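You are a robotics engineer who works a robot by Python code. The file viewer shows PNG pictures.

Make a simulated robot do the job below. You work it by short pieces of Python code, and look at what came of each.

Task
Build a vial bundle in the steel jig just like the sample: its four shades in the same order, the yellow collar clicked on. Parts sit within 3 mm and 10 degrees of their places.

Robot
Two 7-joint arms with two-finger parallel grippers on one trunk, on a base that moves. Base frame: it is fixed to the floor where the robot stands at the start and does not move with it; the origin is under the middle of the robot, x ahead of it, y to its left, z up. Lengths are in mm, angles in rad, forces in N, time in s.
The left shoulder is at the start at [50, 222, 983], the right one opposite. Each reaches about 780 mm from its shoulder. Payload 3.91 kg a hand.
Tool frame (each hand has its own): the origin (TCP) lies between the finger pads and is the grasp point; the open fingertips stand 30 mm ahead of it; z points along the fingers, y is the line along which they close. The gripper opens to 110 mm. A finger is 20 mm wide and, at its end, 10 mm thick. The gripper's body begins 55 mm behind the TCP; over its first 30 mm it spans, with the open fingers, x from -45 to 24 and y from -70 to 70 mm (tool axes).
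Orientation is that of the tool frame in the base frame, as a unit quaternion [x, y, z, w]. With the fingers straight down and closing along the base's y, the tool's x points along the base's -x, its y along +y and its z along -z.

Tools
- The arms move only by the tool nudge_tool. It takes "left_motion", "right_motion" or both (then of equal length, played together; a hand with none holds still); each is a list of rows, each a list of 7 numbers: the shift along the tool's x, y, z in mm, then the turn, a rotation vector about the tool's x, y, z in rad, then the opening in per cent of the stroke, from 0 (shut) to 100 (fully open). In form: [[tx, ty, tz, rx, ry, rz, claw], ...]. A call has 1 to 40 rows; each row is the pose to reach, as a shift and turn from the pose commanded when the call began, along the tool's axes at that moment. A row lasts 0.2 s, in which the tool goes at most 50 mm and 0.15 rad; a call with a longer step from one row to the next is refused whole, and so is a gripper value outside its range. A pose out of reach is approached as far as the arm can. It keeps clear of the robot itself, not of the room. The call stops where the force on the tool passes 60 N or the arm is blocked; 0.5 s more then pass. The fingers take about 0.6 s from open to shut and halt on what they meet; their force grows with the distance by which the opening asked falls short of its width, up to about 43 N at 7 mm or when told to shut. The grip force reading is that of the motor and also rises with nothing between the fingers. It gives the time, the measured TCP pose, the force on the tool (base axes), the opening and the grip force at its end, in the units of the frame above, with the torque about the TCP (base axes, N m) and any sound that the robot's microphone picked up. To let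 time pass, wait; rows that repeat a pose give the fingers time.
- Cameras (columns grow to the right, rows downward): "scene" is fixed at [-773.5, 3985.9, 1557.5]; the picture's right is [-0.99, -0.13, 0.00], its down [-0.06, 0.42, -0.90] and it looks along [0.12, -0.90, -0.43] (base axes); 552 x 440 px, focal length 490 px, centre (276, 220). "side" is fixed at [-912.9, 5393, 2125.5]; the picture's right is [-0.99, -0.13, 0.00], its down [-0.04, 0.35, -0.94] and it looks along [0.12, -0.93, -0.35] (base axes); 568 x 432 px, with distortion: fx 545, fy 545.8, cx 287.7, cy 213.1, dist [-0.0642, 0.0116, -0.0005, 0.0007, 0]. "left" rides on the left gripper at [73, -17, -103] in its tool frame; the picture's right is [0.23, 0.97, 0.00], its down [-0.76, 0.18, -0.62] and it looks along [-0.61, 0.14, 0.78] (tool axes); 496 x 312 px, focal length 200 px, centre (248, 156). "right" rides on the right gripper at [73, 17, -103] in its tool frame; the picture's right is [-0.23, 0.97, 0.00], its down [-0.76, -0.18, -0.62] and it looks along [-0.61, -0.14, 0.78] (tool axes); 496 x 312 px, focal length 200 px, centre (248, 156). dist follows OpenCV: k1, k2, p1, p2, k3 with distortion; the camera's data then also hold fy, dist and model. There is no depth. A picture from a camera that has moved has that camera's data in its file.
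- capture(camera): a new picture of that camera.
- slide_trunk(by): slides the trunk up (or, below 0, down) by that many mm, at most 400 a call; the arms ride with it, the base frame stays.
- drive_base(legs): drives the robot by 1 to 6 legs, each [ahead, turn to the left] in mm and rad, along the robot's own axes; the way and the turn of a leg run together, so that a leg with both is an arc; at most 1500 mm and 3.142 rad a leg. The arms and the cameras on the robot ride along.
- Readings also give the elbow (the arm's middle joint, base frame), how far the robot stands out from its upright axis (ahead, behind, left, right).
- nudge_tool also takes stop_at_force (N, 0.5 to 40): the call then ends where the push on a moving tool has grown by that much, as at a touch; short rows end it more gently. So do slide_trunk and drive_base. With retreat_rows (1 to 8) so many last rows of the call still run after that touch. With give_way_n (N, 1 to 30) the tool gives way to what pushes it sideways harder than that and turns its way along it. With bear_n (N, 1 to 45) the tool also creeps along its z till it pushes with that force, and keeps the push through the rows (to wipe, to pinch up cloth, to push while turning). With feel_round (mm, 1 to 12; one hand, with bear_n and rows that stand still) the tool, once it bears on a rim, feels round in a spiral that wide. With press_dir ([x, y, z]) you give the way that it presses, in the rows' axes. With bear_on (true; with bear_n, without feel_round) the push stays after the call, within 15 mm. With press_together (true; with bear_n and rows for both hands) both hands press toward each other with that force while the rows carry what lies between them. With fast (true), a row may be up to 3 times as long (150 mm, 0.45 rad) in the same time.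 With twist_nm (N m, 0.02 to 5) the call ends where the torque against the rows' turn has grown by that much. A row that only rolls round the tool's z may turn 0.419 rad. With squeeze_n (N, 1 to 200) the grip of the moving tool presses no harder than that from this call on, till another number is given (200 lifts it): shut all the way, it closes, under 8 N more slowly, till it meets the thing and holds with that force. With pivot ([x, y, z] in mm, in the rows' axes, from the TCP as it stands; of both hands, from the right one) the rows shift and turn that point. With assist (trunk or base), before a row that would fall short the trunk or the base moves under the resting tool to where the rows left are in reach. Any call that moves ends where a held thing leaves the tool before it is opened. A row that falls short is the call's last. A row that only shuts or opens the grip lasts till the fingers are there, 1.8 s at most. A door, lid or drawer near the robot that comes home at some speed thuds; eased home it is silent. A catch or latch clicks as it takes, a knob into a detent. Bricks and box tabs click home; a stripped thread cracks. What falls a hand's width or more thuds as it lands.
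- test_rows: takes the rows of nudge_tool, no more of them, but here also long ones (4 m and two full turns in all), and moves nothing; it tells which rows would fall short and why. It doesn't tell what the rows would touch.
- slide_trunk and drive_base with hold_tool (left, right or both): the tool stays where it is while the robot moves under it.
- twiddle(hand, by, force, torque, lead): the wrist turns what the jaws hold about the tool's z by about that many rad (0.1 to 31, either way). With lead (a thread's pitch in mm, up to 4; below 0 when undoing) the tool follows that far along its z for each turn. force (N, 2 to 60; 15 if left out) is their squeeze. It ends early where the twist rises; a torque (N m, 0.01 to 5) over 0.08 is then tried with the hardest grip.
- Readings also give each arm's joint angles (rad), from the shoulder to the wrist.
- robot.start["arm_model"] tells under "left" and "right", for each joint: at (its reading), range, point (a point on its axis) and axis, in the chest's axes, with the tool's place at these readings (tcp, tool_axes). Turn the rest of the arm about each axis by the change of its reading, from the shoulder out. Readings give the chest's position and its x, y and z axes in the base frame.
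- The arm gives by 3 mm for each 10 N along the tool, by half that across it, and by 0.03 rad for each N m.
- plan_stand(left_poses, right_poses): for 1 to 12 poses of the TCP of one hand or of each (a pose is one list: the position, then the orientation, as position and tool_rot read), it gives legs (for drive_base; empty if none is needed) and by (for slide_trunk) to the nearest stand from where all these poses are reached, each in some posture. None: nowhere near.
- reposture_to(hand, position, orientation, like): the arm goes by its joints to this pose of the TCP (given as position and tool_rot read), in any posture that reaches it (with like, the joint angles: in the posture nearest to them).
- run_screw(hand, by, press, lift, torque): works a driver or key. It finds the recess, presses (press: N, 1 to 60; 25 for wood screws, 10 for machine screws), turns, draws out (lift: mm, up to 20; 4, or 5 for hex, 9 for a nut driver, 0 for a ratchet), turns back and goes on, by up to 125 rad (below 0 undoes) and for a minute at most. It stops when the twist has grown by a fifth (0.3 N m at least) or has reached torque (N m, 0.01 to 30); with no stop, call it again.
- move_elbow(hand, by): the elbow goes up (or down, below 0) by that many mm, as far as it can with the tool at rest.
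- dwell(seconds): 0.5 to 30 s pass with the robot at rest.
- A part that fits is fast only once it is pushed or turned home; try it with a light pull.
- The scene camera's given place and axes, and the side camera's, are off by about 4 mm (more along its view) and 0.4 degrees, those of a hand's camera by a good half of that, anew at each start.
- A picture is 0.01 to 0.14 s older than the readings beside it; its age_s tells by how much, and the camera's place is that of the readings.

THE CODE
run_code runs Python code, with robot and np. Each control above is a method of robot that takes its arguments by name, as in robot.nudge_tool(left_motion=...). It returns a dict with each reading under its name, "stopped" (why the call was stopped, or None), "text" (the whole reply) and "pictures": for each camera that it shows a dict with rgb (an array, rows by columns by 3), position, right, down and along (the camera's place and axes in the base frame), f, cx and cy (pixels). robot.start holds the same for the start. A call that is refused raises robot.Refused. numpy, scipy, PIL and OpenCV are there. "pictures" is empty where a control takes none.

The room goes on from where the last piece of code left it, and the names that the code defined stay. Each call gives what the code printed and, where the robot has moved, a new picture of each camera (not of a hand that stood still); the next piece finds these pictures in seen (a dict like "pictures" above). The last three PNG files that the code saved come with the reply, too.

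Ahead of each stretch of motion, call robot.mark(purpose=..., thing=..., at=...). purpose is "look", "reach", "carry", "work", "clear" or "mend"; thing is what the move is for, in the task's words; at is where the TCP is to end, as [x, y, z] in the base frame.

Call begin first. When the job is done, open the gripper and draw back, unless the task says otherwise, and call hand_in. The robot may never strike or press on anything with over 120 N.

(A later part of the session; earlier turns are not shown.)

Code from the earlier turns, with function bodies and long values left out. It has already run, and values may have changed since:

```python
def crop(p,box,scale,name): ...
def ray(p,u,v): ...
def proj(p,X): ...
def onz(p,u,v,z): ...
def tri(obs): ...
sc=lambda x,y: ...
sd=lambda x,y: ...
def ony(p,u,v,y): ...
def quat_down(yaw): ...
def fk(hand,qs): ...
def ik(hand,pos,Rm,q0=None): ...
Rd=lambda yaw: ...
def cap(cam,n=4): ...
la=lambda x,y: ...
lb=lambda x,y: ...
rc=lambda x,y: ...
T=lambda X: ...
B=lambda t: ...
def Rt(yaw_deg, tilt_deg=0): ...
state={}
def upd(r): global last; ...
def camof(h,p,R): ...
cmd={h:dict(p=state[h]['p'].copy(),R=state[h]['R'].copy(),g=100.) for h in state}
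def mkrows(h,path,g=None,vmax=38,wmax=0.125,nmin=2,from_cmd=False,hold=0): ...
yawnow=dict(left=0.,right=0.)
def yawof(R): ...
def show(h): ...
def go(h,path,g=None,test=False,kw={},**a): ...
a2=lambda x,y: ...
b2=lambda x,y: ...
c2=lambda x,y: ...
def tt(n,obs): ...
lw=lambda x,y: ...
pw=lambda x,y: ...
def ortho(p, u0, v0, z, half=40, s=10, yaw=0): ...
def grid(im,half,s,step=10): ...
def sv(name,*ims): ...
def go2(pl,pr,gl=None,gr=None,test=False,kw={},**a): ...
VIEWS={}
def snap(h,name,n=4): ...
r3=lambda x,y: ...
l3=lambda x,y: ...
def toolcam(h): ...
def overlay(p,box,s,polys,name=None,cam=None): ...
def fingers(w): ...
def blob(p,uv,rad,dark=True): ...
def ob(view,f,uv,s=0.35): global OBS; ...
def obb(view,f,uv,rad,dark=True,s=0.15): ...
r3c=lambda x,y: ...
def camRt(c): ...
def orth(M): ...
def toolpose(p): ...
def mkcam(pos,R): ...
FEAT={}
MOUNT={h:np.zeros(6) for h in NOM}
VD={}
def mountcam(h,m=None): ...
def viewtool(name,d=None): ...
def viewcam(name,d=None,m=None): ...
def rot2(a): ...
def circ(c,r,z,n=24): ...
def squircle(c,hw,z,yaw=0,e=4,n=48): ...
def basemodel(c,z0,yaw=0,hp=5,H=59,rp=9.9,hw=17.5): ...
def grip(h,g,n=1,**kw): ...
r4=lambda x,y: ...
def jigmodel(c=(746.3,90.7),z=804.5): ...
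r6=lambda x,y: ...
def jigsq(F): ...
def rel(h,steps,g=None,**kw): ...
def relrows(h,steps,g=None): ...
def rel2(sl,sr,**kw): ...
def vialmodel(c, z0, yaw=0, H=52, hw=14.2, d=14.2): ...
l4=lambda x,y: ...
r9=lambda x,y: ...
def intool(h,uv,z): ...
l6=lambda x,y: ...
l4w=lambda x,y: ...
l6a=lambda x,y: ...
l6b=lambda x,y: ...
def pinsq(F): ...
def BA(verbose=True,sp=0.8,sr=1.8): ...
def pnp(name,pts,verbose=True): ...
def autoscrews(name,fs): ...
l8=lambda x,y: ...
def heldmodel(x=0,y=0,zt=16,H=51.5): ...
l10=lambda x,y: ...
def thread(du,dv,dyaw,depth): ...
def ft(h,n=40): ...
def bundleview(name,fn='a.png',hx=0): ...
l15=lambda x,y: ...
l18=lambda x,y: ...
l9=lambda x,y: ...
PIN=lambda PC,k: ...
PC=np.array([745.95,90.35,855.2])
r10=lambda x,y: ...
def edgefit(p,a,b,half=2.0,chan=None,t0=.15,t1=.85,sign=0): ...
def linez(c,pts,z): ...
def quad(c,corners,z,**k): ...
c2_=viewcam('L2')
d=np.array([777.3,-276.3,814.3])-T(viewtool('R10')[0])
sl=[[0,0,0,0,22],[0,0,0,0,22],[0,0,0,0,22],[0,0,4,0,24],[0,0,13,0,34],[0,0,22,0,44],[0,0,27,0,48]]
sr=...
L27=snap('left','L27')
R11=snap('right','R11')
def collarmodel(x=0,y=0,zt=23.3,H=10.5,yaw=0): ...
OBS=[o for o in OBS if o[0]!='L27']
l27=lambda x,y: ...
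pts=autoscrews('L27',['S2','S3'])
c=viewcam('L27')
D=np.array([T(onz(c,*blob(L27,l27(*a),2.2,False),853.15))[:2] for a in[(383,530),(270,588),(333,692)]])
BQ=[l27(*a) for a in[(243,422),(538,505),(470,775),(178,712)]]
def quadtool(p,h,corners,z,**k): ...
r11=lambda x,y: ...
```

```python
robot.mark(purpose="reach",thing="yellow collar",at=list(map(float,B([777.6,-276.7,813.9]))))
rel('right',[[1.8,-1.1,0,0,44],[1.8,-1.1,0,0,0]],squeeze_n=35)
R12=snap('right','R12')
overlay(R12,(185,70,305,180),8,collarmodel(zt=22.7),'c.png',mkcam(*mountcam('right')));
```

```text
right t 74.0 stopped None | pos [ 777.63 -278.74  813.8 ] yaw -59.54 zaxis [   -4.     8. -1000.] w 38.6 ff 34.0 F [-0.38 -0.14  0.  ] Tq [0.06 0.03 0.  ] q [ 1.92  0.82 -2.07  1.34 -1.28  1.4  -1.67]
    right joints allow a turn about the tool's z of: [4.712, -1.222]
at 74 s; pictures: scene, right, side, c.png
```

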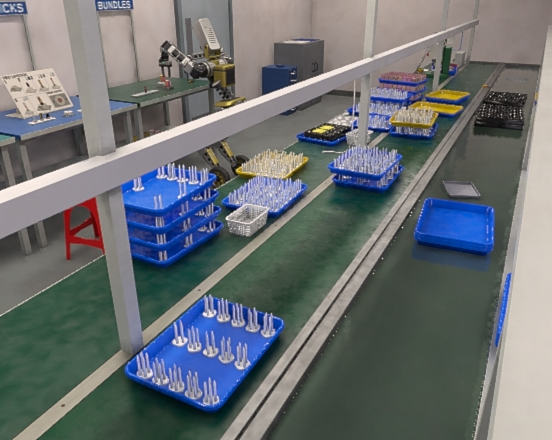

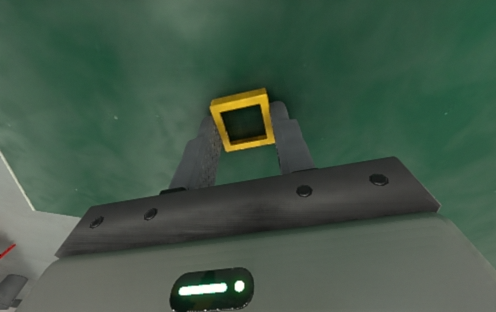

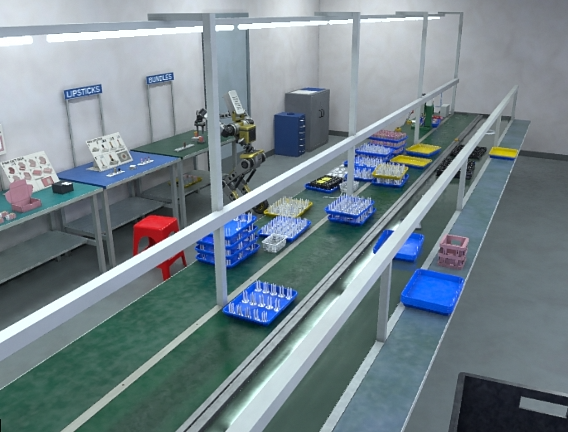

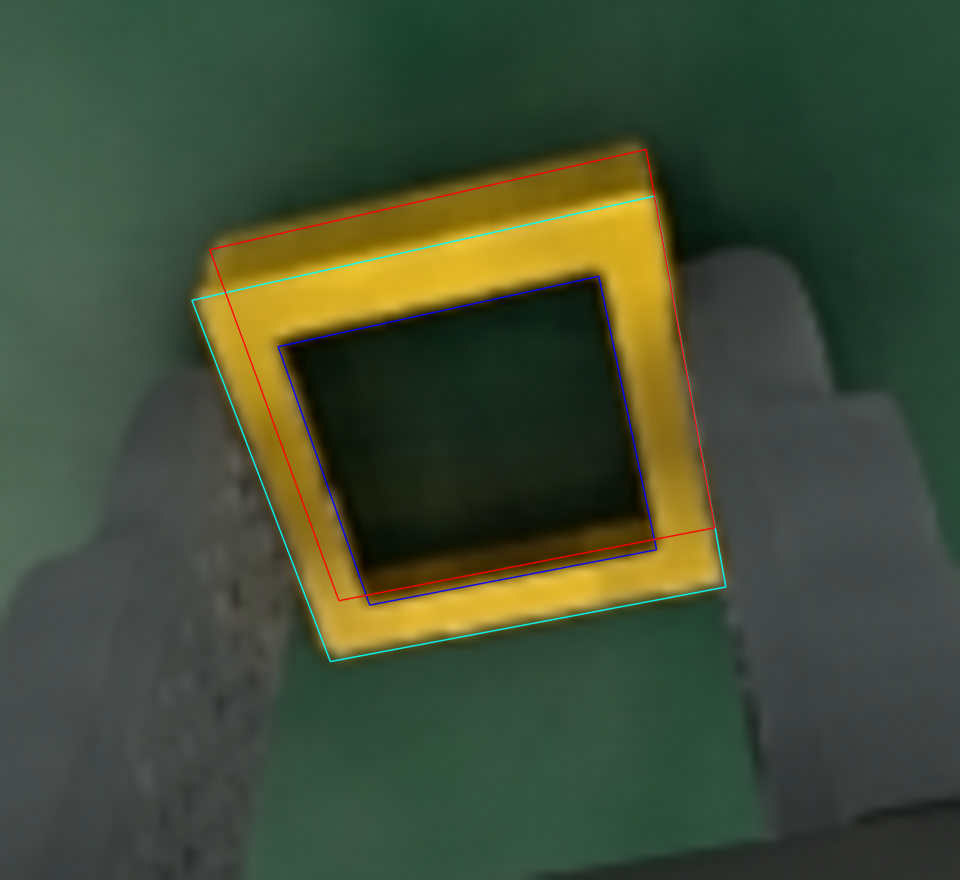

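```python
yawnow['left']=269.9
pl=[([752,110,935],270,3),([732,280,945],270,25)]
pr=[([777,-274,840],-60),([768,-170,898],-70),([749,60,905],-88),([746.5,90.5,893.5],-90.7)]
go2(pl,pr,None,None,test=True,vmax=34)
c=camof('left',B(pl[-1][0]),Rt(270,25));print(proj(c,B([746.5,90,853])),proj(c,B([746.5,90,805])))
```

```text
14 every row is in reach
[238.59 154.97] [241.75 131.4 ]
at 74 s; pictures: scene, side
```

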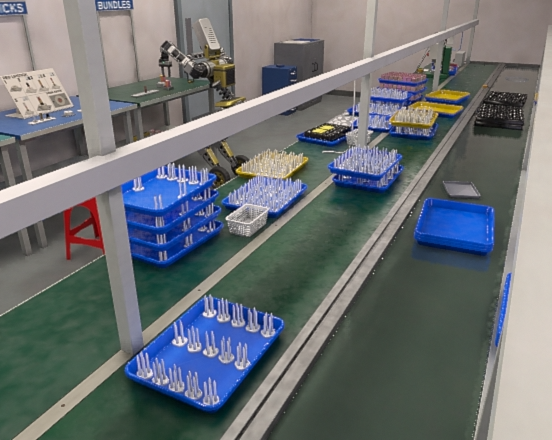

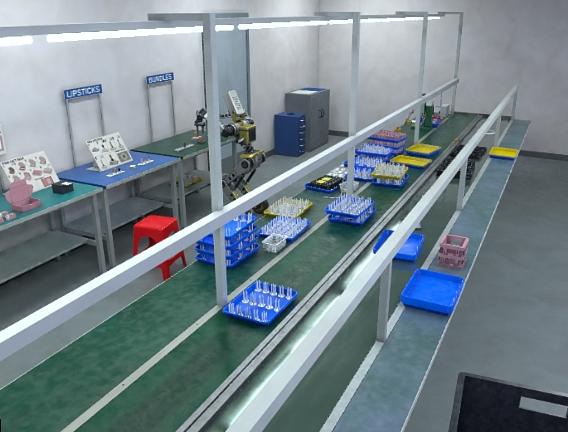

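```python
robot.mark(purpose="carry",thing="yellow collar to the bundle",at=list(map(float,B(pr[-1][0]))))
go2(pl,pr,None,None,vmax=34)
R13=snap('right','R13');L28=snap('left','L28')
tp,tR=viewtool('R13')
bsq=lambda c,hw,z,yaw=0:[B([*(np.array(c[:2])+rot2(yaw)@[a*hw,b*hw]),z]) for a,b in[(1,1),(1,-1),(-1,-1),(-1,1)]]
sv('a.png',overlay(viewcam('R13'),(185,35,305,175),7,jigmodel()[3:]+[(bsq((746.55,90.15),16.6,853,-.5),(255,255,255))]),overlay(viewcam('R13'),(185,35,305,175),7,[]))
crop(L28,(190,95,290,185),10,'b.png')
```

```text
left t 77.2 stopped None | pos [733.84 281.04 945.4 ] yaw -89.98 zaxis [  -3. -422. -906.] w 52.5 ff 0.0 F [-0.19  1.1   0.8 ] Tq [ 0.05 -0.01  0.  ] q [ 2.28  0.85 -2.19  1.49 -0.74  1.37  2.02]
    left joints allow a turn about the tool's z of: [5.236, -1.047]
    right joints allow a turn about the tool's z of: [3.84, -2.443]
right t 77.2 stopped None | pos [746.92  92.76 891.6 ] yaw -90.46 zaxis [   -1.    -2. -1000.] w 38.6 ff 34.1 F [ 0.07 -0.19 -0.1 ] Tq [-0.    0.01  0.03] q [ 2.   -0.06 -1.94  1.06 -1.01  1.48 -0.56]
    left joints allow a turn about the tool's z of: [5.236, -1.047]
    right joints allow a turn about the tool's z of: [3.84, -2.443]
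at 77 s; pictures: scene, right, left, side, a.png, b.png
```

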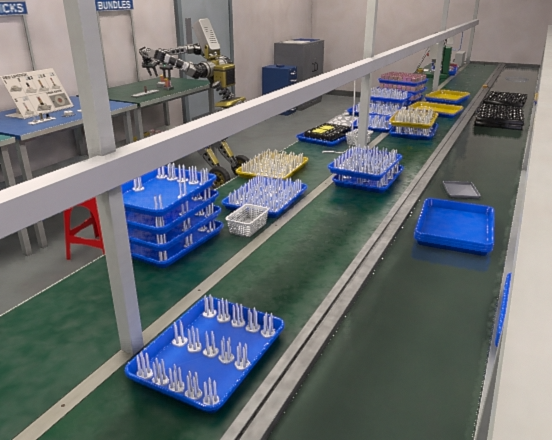

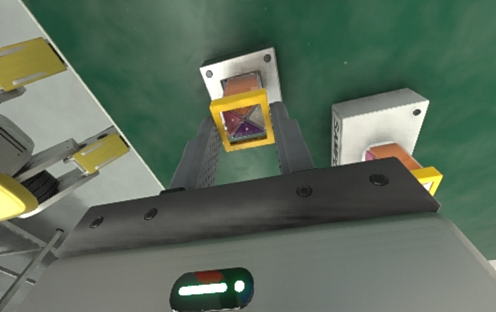

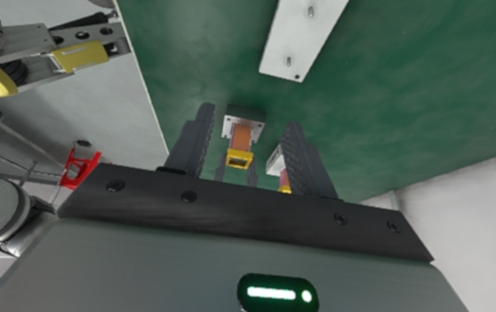

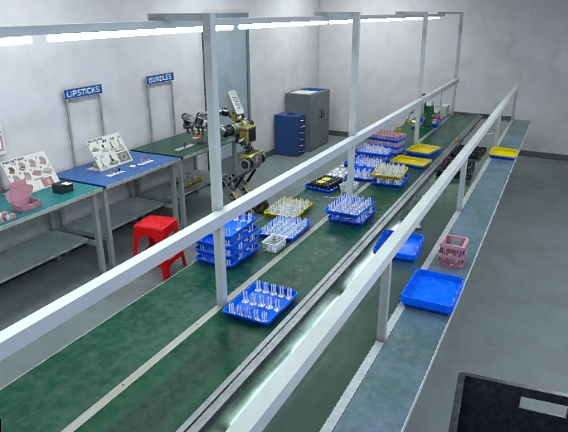

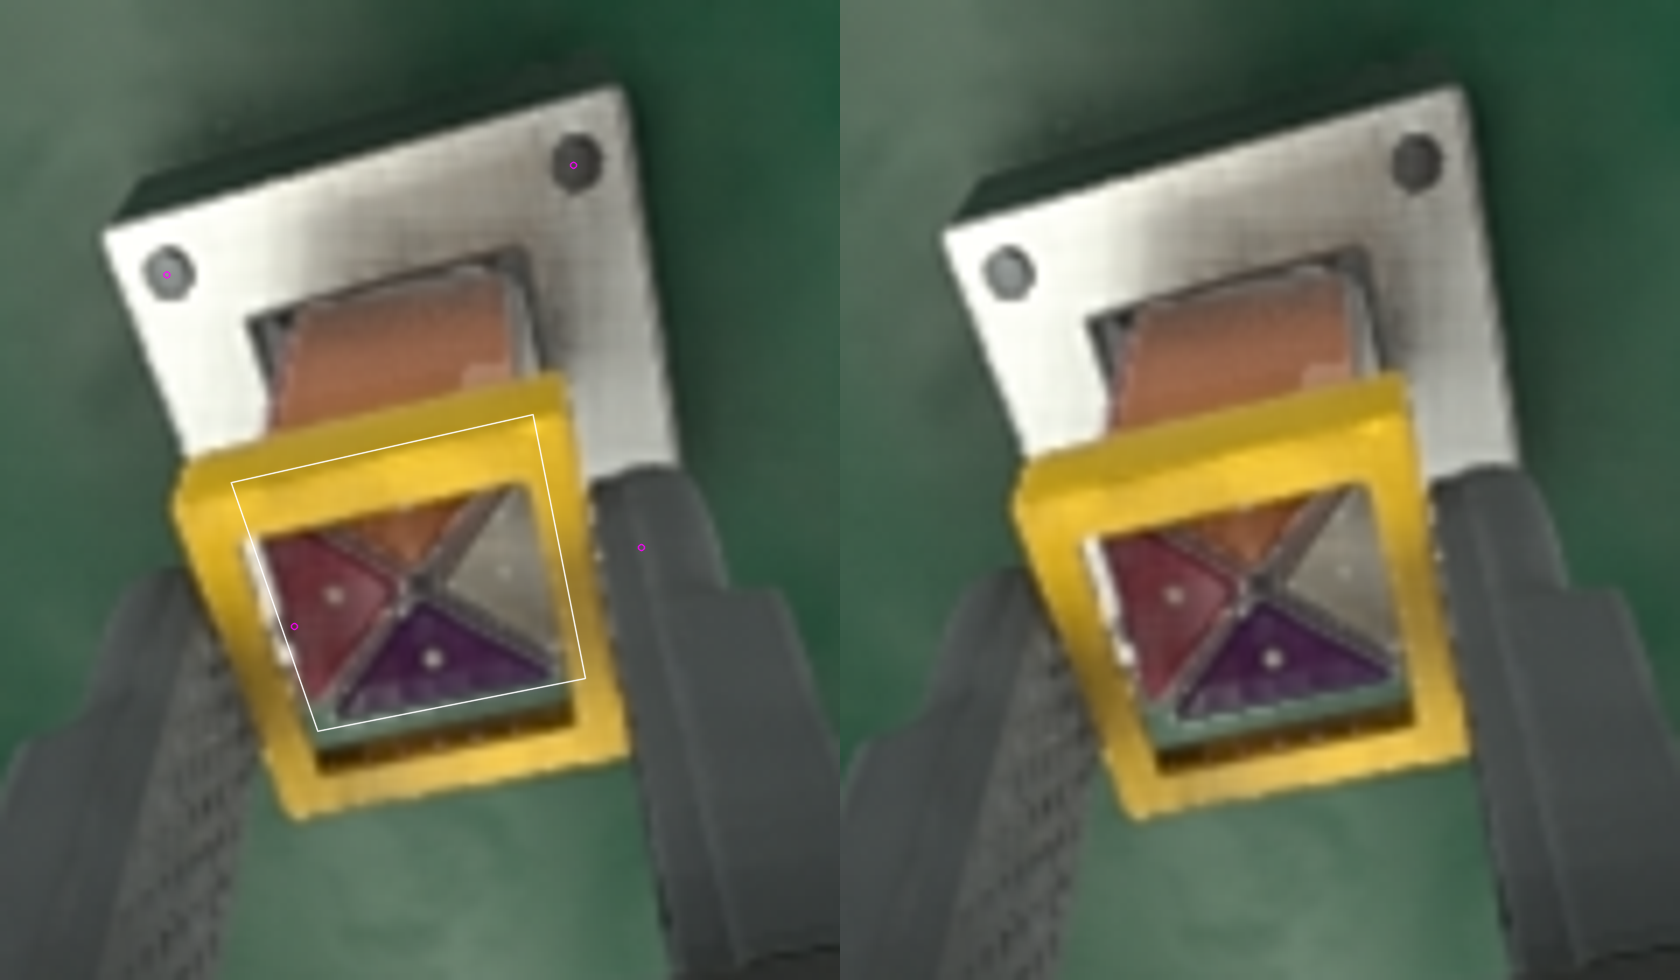

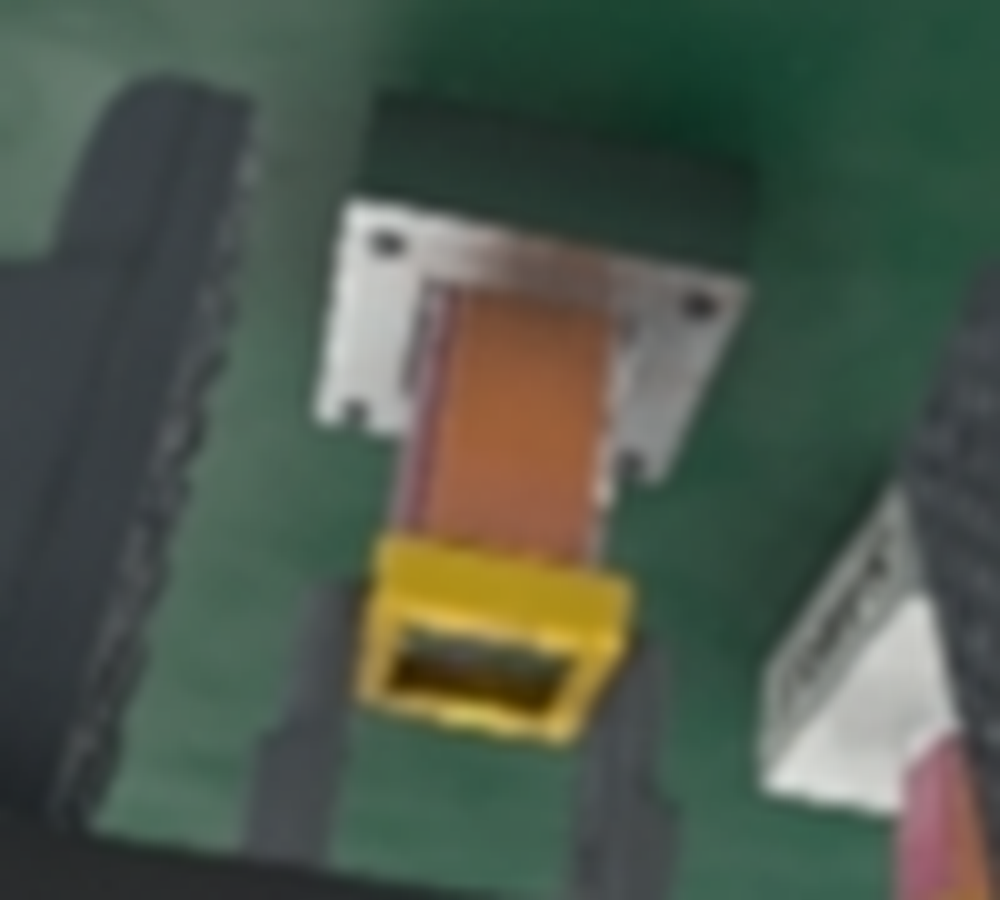

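```python
r13=lambda x,y:(185+x/7,35+y/7)
for f,a in zip(['eO','eP','eU'],[(383,530),(270,588),(333,692)]): obb('L27',f,l27(*a),2.2,False,.2)
for f,a in zip(['eP','eU'],[(334,595),(433,658)]): print(obb('R13',f,r13(*a),2.5,False,.2))
print(obb('R13','S2',r13(169,272),6),obb('R13','S3',r13(577,162),6.3),obb('R13','K1',(416.5,112.5),5))
l28=lambda x,y:(190+x/10,95+y/10)
print(obb('L28','S2',l28(386,242),2.8),obb('L28','S3',l28(698,303),2.8),obb('L28','D1',(297,76.5),4))
FEAT['eO']=np.array([747.38,99.94,853.15]);FEAT['eP']=np.array([736.81,91.0,853.15]);FEAT['eU']=np.array([745.77,80.36,853.15])
EXTRA=[jigsq,pinsq,lambda F:np.array([F[f][2]-(F['dO'][2]+F['dP'][2])/2 for f in('eO','eP','eU')])/.15]
OBS=[o for o in OBS if o[0] not in('L19','L20','L21','L25','L26')]
BA(0);print(MOUNT)
for f in('eO','eP','eU','S1','S2','S3','S4','K1'):print(f,FEAT[f],[ (o[0],*np.round(proj(viewcam(o[0]),B(FEAT[f]))-o[2],1).tolist()) for o in OBS if o[1]==f and o[0] in('R13','L27','L28')])
tp,tR=viewtool('R13');print('tool',T(tp),yawof(tR),T(tR[:,2])*1000)
BC=(FEAT['eO']+FEAT['eU'])/2;print('bundle',BC,'in tool',tR.T@(B(BC)-tp))
r12=lambda x,y:(185+x/8,70+y/8)
CO=[r12(*a) for a in[(192,297),(655,194),(724,583),(331,657)]];CI=[r12(*a) for a in[(279,343),(600,275),(655,545),(369,600)]]
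for z in (22,23,24):
    print(z,quadtool(R13,'right',CO,z,chan=[1,0,-1],half=1.5),quadtool(R13,'right',CI,z,chan=[1,0,-1],half=1.5))
c=viewcam('L28')
print('side view, collar face corners at v=112',[T(B(np.zeros(3))+ (lambda o,d:o+d*(T(tp)[1]+20-T(o)[1])/T(d)[1])(*ray(c,*l28(*a)))) for a in[(380,535),(633,578),(370,600),(622,645)]])
```

```text
[ 0.21 -0.03]
[0.09 0.06]
[0.16 0.23] [0.   0.25] [ 0.37 -0.1 ]
[0.29 0.28] [0.05 0.3 ] [0.18 0.45]
{'left': array([ 0.43, -1.5 , -1.46,  0.64, -0.14, -1.41]), 'right': array([-1.64,  2.37, -1.95,  2.09, -1.8 ,  1.87])}
eO [747.36  99.91 853.3 ] [('L27', 0.0, -0.0)]
eP [736.83  91.05 853.3 ] [('L27', 0.0, -0.1), ('R13', -0.0, 0.1)]
eU [745.72  80.34 853.31] [('L27', -0.0, 0.0), ('R13', 0.0, -0.0)]
S1 [719.55  63.28 805.98] []
S2 [719.09 117.35 806.01] [('L27', -0.1, 0.1), ('R13', -0.0, -0.0), ('L28', -0.1, -0.1)]
S3 [773.12 117.75 805.96] [('L27', 0.1, -0.0), ('R13', 0.0, -0.0), ('L28', 0.2, 0.2)]
S4 [773.58  63.86 805.96] [('L27', -0.0, -0.2)]
K1 [906.5   37.03 815.27] [('R13', -0.0, -0.0)]
tool [746.79  91.75 891.15] -90.46588004718807 [   -0.77    -1.51 -1000.  ]
bundle [746.54  90.12 853.31] in tool [-1.57 -0.22 37.85]
22 (array([0.86, 0.06]), array([39.12, 39.89, 38.85, 39.75]), array([ 0.15,  0.18,  0.35, -0.21])) (array([0.78, 0.13]), array([29.32, 28.71, 28.74, 28.31]), array([ 0.33,  0.66,  1.13, -0.52]))
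23 (array([ 0.3, -0.1]), array([39.43, 40.2 , 39.15, 40.07]), array([ 0.15,  0.18,  0.35, -0.21])) (array([ 0.22, -0.02]), array([29.56, 28.93, 28.97, 28.53]), array([ 0.33,  0.66,  1.13, -0.52]))
24 (array([-0.26, -0.26]), array([39.74, 40.52, 39.46, 40.38]), array([ 0.15,  0.18,  0.35, -0.21])) (array([-0.34, -0.18]), array([29.79, 29.16, 29.19, 28.76]), array([ 0.33,  0.66,  1.13, -0.52]))
side view, collar face corners at v=112 [array([726.04, 111.75, 857.5 ]), array([767.27, 111.75, 856.62]), array([726.17, 111.75, 869.12]), array([766.57, 111.75, 868.86])]
at 77 s; pictures: none, as the robot has not moved
```

```python
robot.mark(purpose="carry",thing="yellow collar onto the bundle",at=list(map(float,B([746.6,89.8,890]))))
rel('right',[[-.15,-1.9,-1.0]])
def rcheck(name):
    p=snap('right',name);c=viewcam(name)
    pts=autoscrews(name,['S2','S3']);tp,tR=pnp(name,pts)
    c=viewcam(name);o=[]
    for f in('eP','eU'):
        uv=blob(p,proj(c,B(FEAT[f])),2.6,False);o.append(T(onz(c,*uv,853.3))[:2]-FEAT[f][:2])
    sh=np.mean(o,0);print('dots moved',o,'bundle in tool',tR.T@(B(BC+np.r_[sh,0])-tp))
    return p
R14=rcheck('R14')
crop(R14,(185,35,305,175),7,'a.png')
```

```text
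right t 77.8 stopped None | pos [746.82  89.53 891.3 ] yaw -90.36 zaxis [    3.     0. -1000.] w 38.6 ff 33.8 F [-0.55  0.33  0.4 ] Tq [ 0.   -0.01  0.  ] q [ 2.   -0.04 -1.94  1.07 -1.01  1.47 -0.56]
    right joints allow a turn about the tool's z of: [3.84, -2.443]
R14 tool [746.43  88.96 891.36] yaw -90.37 z [    2.    -1. -1000.] corr [ 0.43 -0.41 -0.62] [-0.27 -0.14 -0.12] res [ 0.1 -0.  -0.   0. ]
dots moved [array([-0.25, -0.14]), array([-0.31,  0.17])] bundle in tool [ 1.24 -0.25 38.05]
at 78 s; pictures: scene, side, a.png
```

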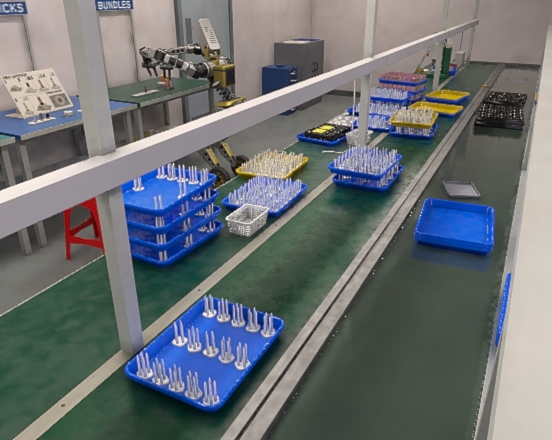

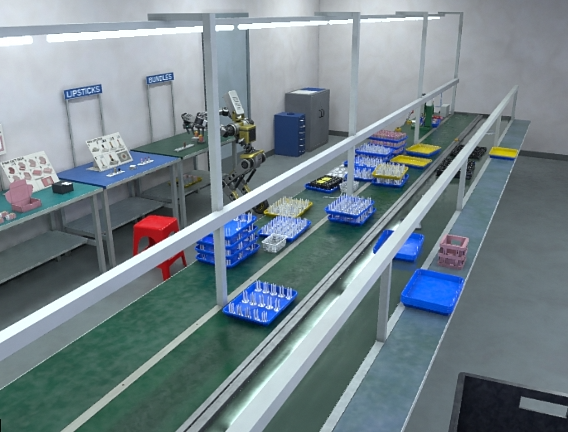

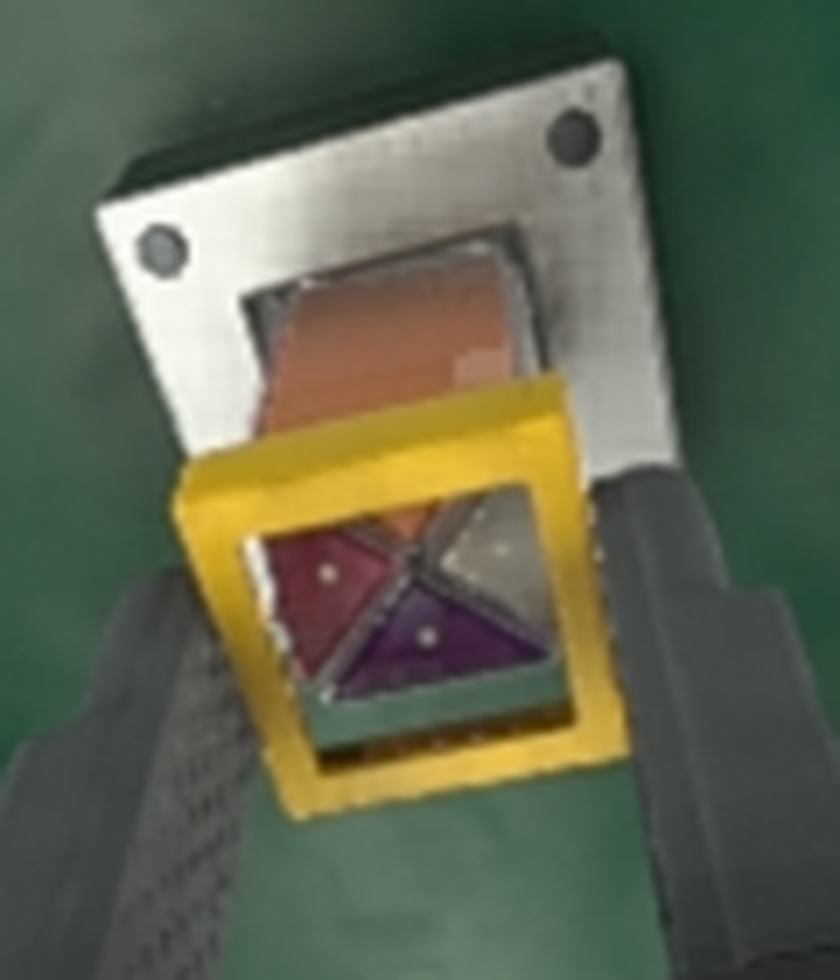

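```python
robot.mark(purpose="carry",thing="yellow collar onto the bundle",at=list(map(float,B([746.4,89.7,877.3]))))
st=[[-.1,.7,-z] for z in (1,2.3,3.6,4.9,6.2,7.5,8.8,10.1,11.4,12.7,14,15.3,16.5)]
rel('right',st,stop_at_force=4)
R15=rcheck('R15');L29=snap('left','L29')
sv('a.png',overlay(R15,(185,35,305,175),7,[]),overlay(L29,(210,100,270,170),14,[]))
```

```text
right t 80.7 stopped None | pos [747.03  90.99 877.  ] yaw -90.36 zaxis [    1.     2. -1000.] w 38.6 ff 33.7 F [-0.7   1.34  3.3 ] Tq [0.04 0.09 0.01] q [ 1.98 -0.04 -1.95  1.09 -1.02  1.45 -0.55]
    right joints allow a turn about the tool's z of: [3.84, -2.443]
    heard: snap
R15 tool [746.54  89.83 876.83] yaw -90.34 z [    1.    -0. -1000.] corr [ 0.14 -0.76 -0.21] [-0.22  0.09  0.31] res [ 0.  0. -0. -0.]
dots moved [array([0.09, 0.72]), array([-0.  ,  0.67])] bundle in tool [ 0.99  0.02 23.52]
at 81 s; pictures: scene, right, side, a.png
```

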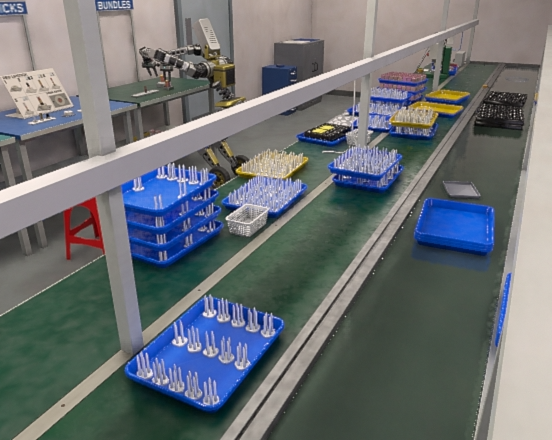

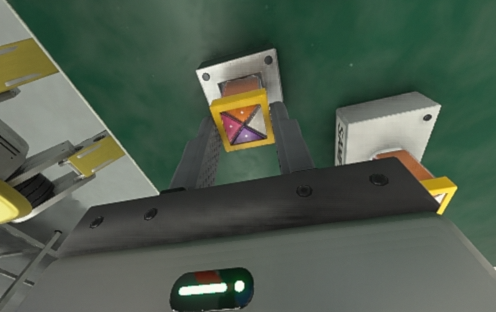

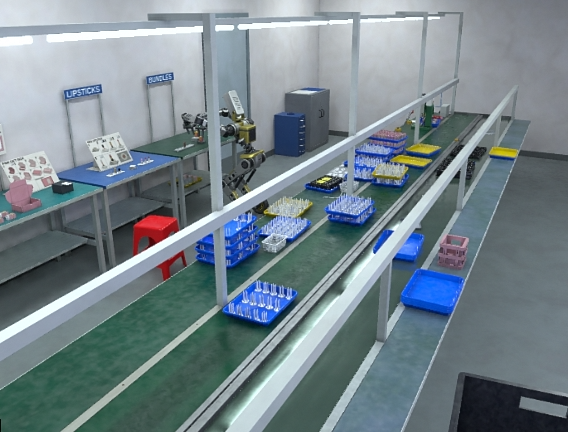

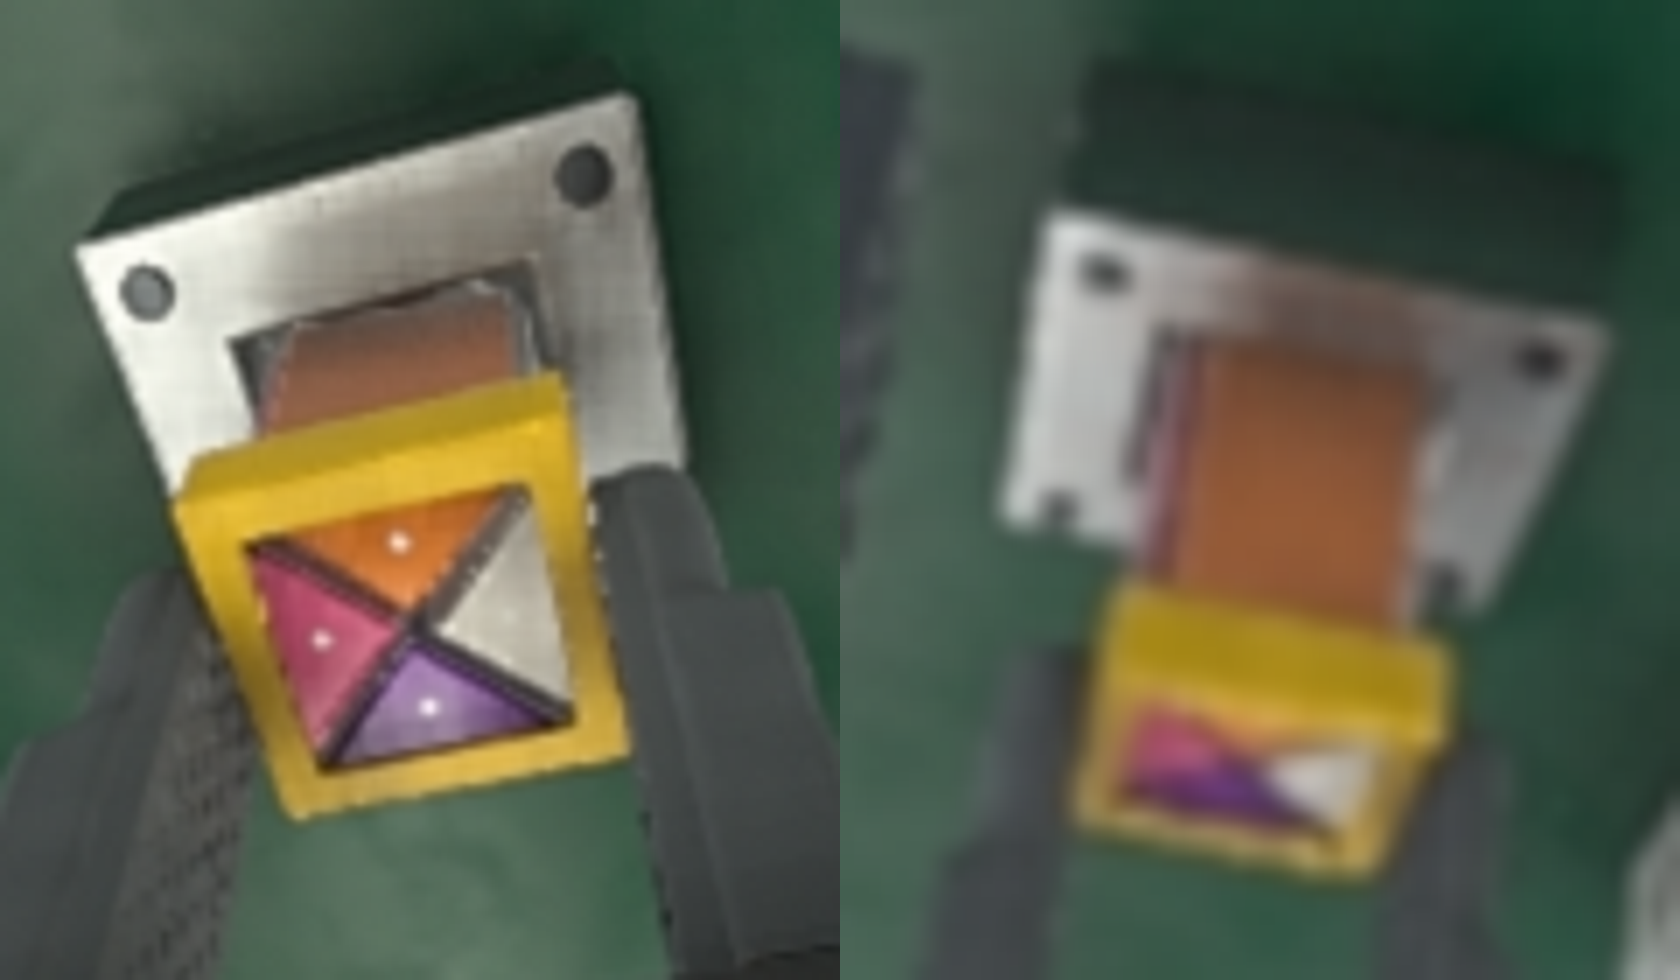

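```python
robot.mark(purpose="work",thing="yellow collar",at=list(map(float,B([746.5,89.9,876.5]))))
rel('right',[[0,0,0]]*4,bear_n=12)
R16=rcheck('R16')
crop(R16,(185,35,305,175),7,'a.png')
```

```text
right t 81.7 stopped None | pos [746.88  90.82 876.7 ] yaw -90.36 zaxis [    2.     3. -1000.] w 38.6 ff 33.7 F [-0.63 -0.02 13.3 ] Tq [-0.02  0.12  0.02] q [ 1.98 -0.04 -1.94  1.09 -1.03  1.44 -0.55]
    right joints allow a turn about the tool's z of: [3.84, -2.443]
R16 tool [746.51  89.69 876.51] yaw -90.33 z [    1.     2. -1000.] corr [ 0.05 -0.83 -0.38] [-0.27  0.07  0.16] res [ 0.1  0.  -0.  -0. ]
dots moved [array([0.17, 0.51]), array([0.18, 0.77])] bundle in tool [ 1.02  0.17 23.21]
at 82 s; pictures: scene, side, a.png
```

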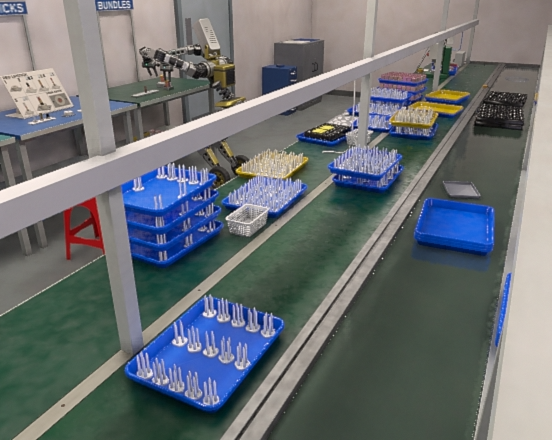

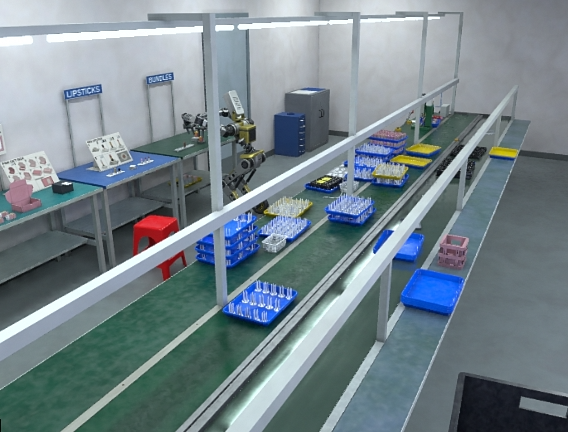

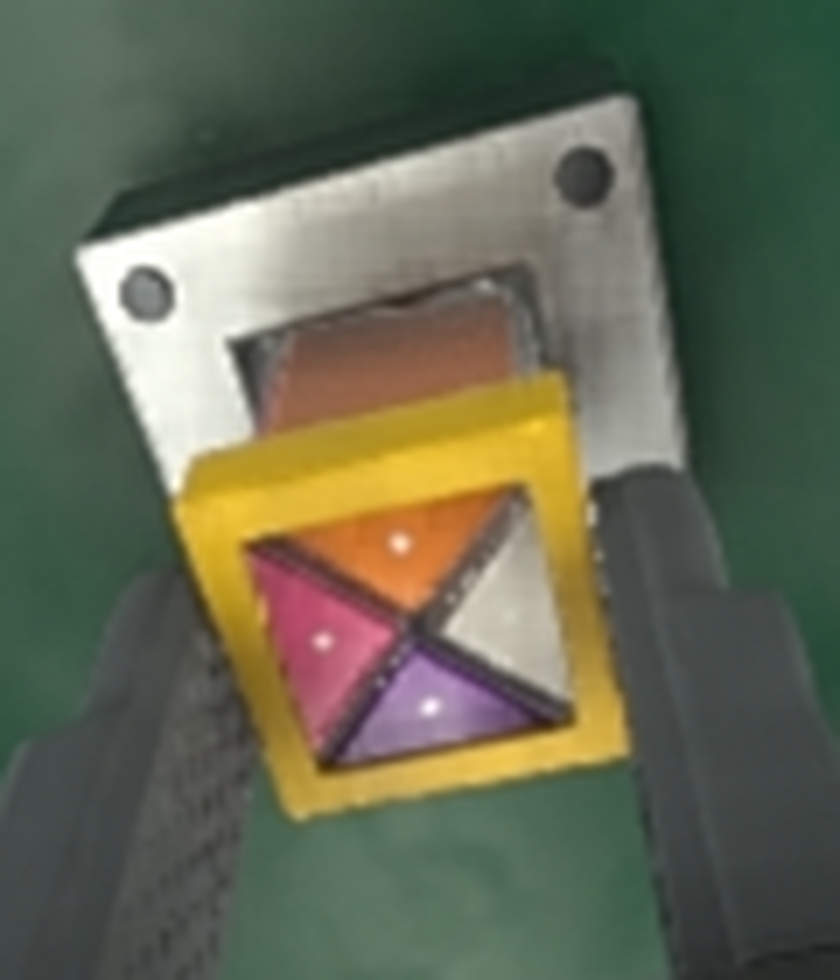

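```python
robot.mark(purpose="work",thing="yellow collar (light pull)",at=list(map(float,B([746.5,89.9,879.7]))))
rel('right',[[0,0,2.5],[0,0,5],[0,0,7]])
R17=snap('right','R17');L30=snap('left','L30')
tp,tR=pnp('R17',autoscrews('R17',['S2','S3']))
sv('a.png',overlay(R16,(190,40,300,165),7,[]),overlay(R17,(190,40,300,165),7,[]))
sv('b.png',overlay(L29,(210,100,270,170),12,[]),overlay(L30,(210,100,270,170),12,[]))
for p in (R16,R17): print([blob(p,r13(*a),2.6,False) for a in[(400,543),(323,640),(431,707)]])
```

```text
right t 82.5 stopped None | pos [746.84  90.92 877.3 ] yaw -90.20 zaxis [    0.     0. -1000.] w 38.6 ff 33.4 F [ 0.2   0.92 -0.4 ] Tq [ 0.07  0.01 -0.01] q [ 1.98 -0.04 -1.94  1.09 -1.02  1.45 -0.55]
    right joints allow a turn about the tool's z of: [3.84, -2.443]
R17 tool [746.58  89.93 877.05] yaw -90.19 z [   -1.    -2. -1000.] corr [ 0.16 -0.68 -0.62] [-0.27  0.03  0.18] res [ 0.1  0.  -0.1 -0. ]
[array([242.19, 112.62]), array([231.28, 126.7 ]), array([246.5, 136. ])]
[array([242.21, 112.64]), array([231.27, 126.71]), array([246.51, 136.01])]
at 83 s; pictures: scene, side, a.png, b.png
```

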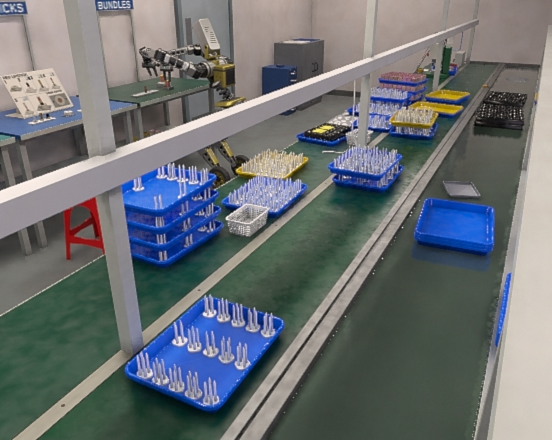

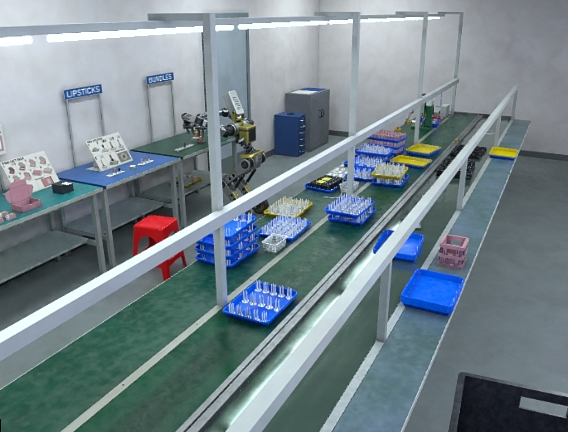

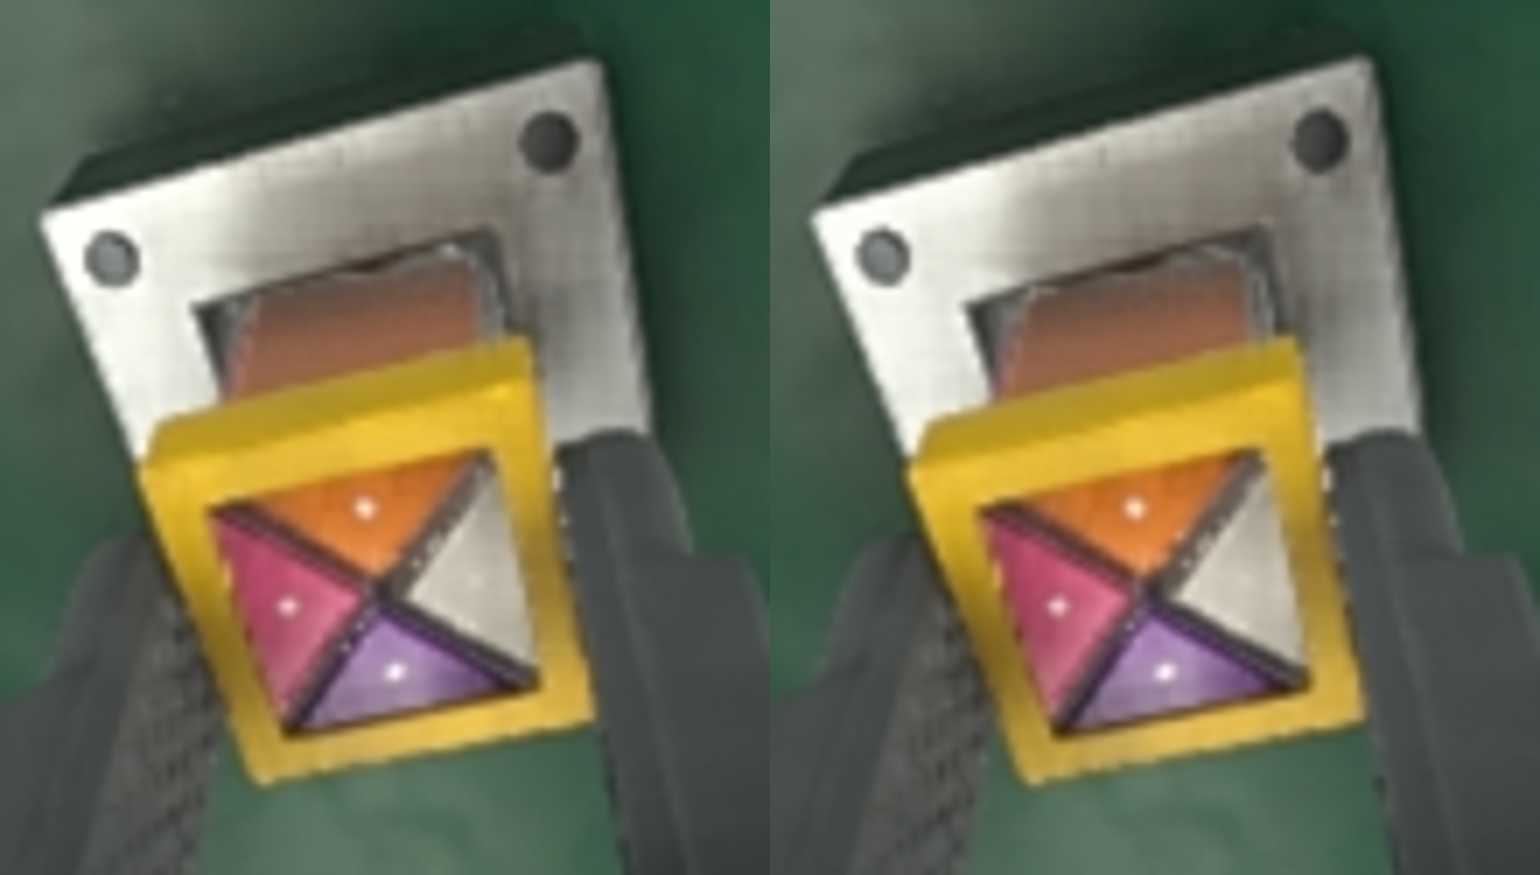

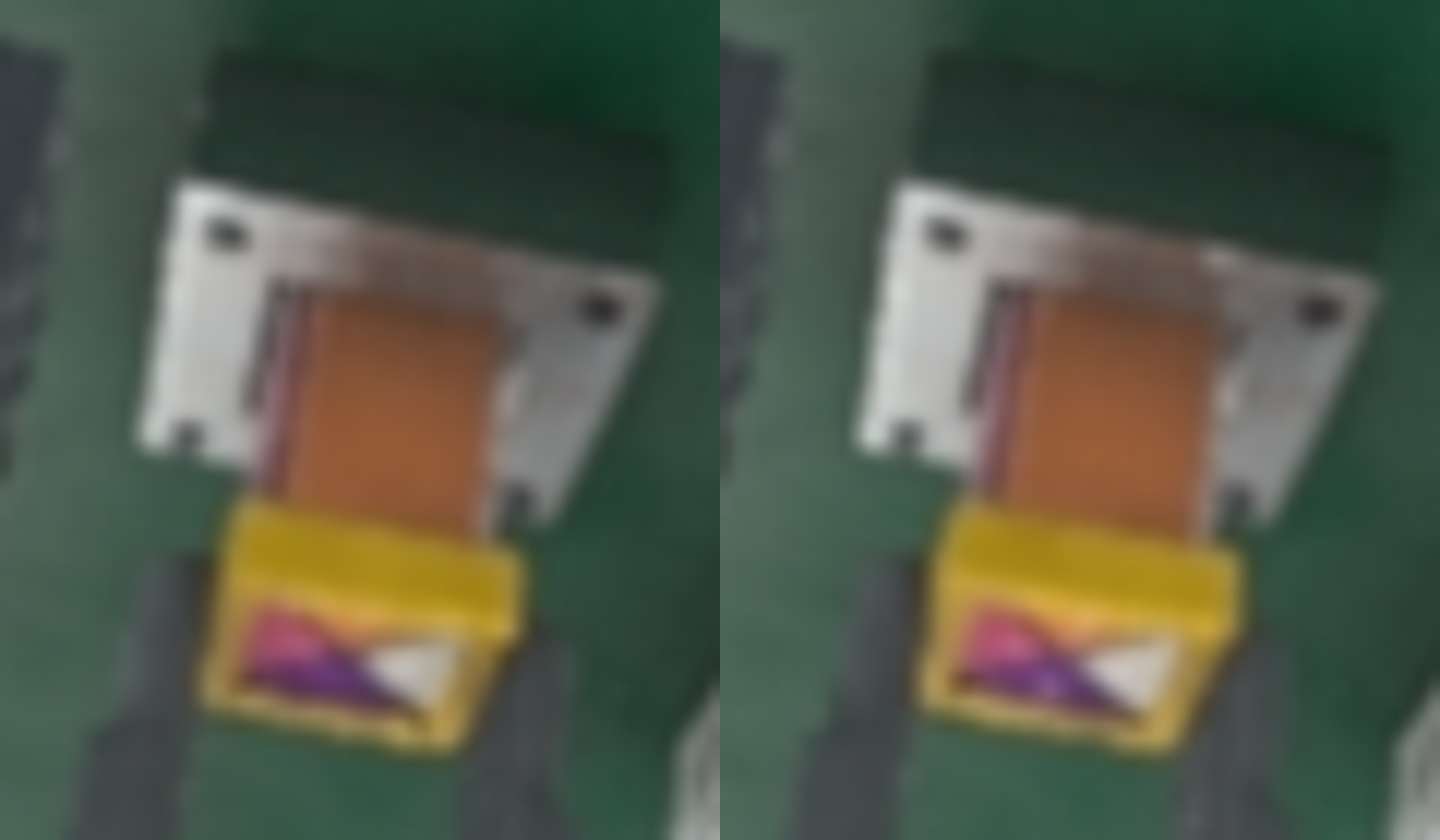

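```python
robot.mark(purpose="work",thing="yellow collar (light pull)",at=list(map(float,B([746.5,89.9,879.7]))))
rel('right',[[0,0,1.4],[0,0,2.8]])
R18=snap('right','R18')
tp,tR=pnp('R18',autoscrews('R18',['S2','S3']))
sv('a.png',overlay(R16,(190,40,300,165),7,[]),overlay(R18,(190,40,300,165),7,[]))
for p in (R16,R18): print([blob(p,r13(*a),2.6,False) for a in[(400,543),(323,640),(431,707)]])
```

```text
right t 83.3 stopped None | pos [747.    89.91 881.7 ] yaw -90.20 zaxis [    1.     2. -1000.] w 38.6 ff 34.0 F [-0.09 -0.03  0.  ] Tq [0.05 0.02 0.  ] q [ 1.98 -0.04 -1.94  1.08 -1.02  1.45 -0.55]
    right joints allow a turn about the tool's z of: [3.84, -2.443]
R18 tool [746.44  89.56 880.62] yaw -90.24 z [    1.     1. -1000.] corr [ 0.04 -0.75 -0.27] [-0.3 -0.1 -0.6] res [ 0.  -0.1 -0.   0.1]
[array([242.19, 112.62]), array([231.28, 126.7 ]), array([246.5, 136. ])]
[array([242.19, 112.64]), array([231.28, 126.7 ]), array([246.5, 136. ])]
at 83 s; pictures: scene, right, side, a.png
```

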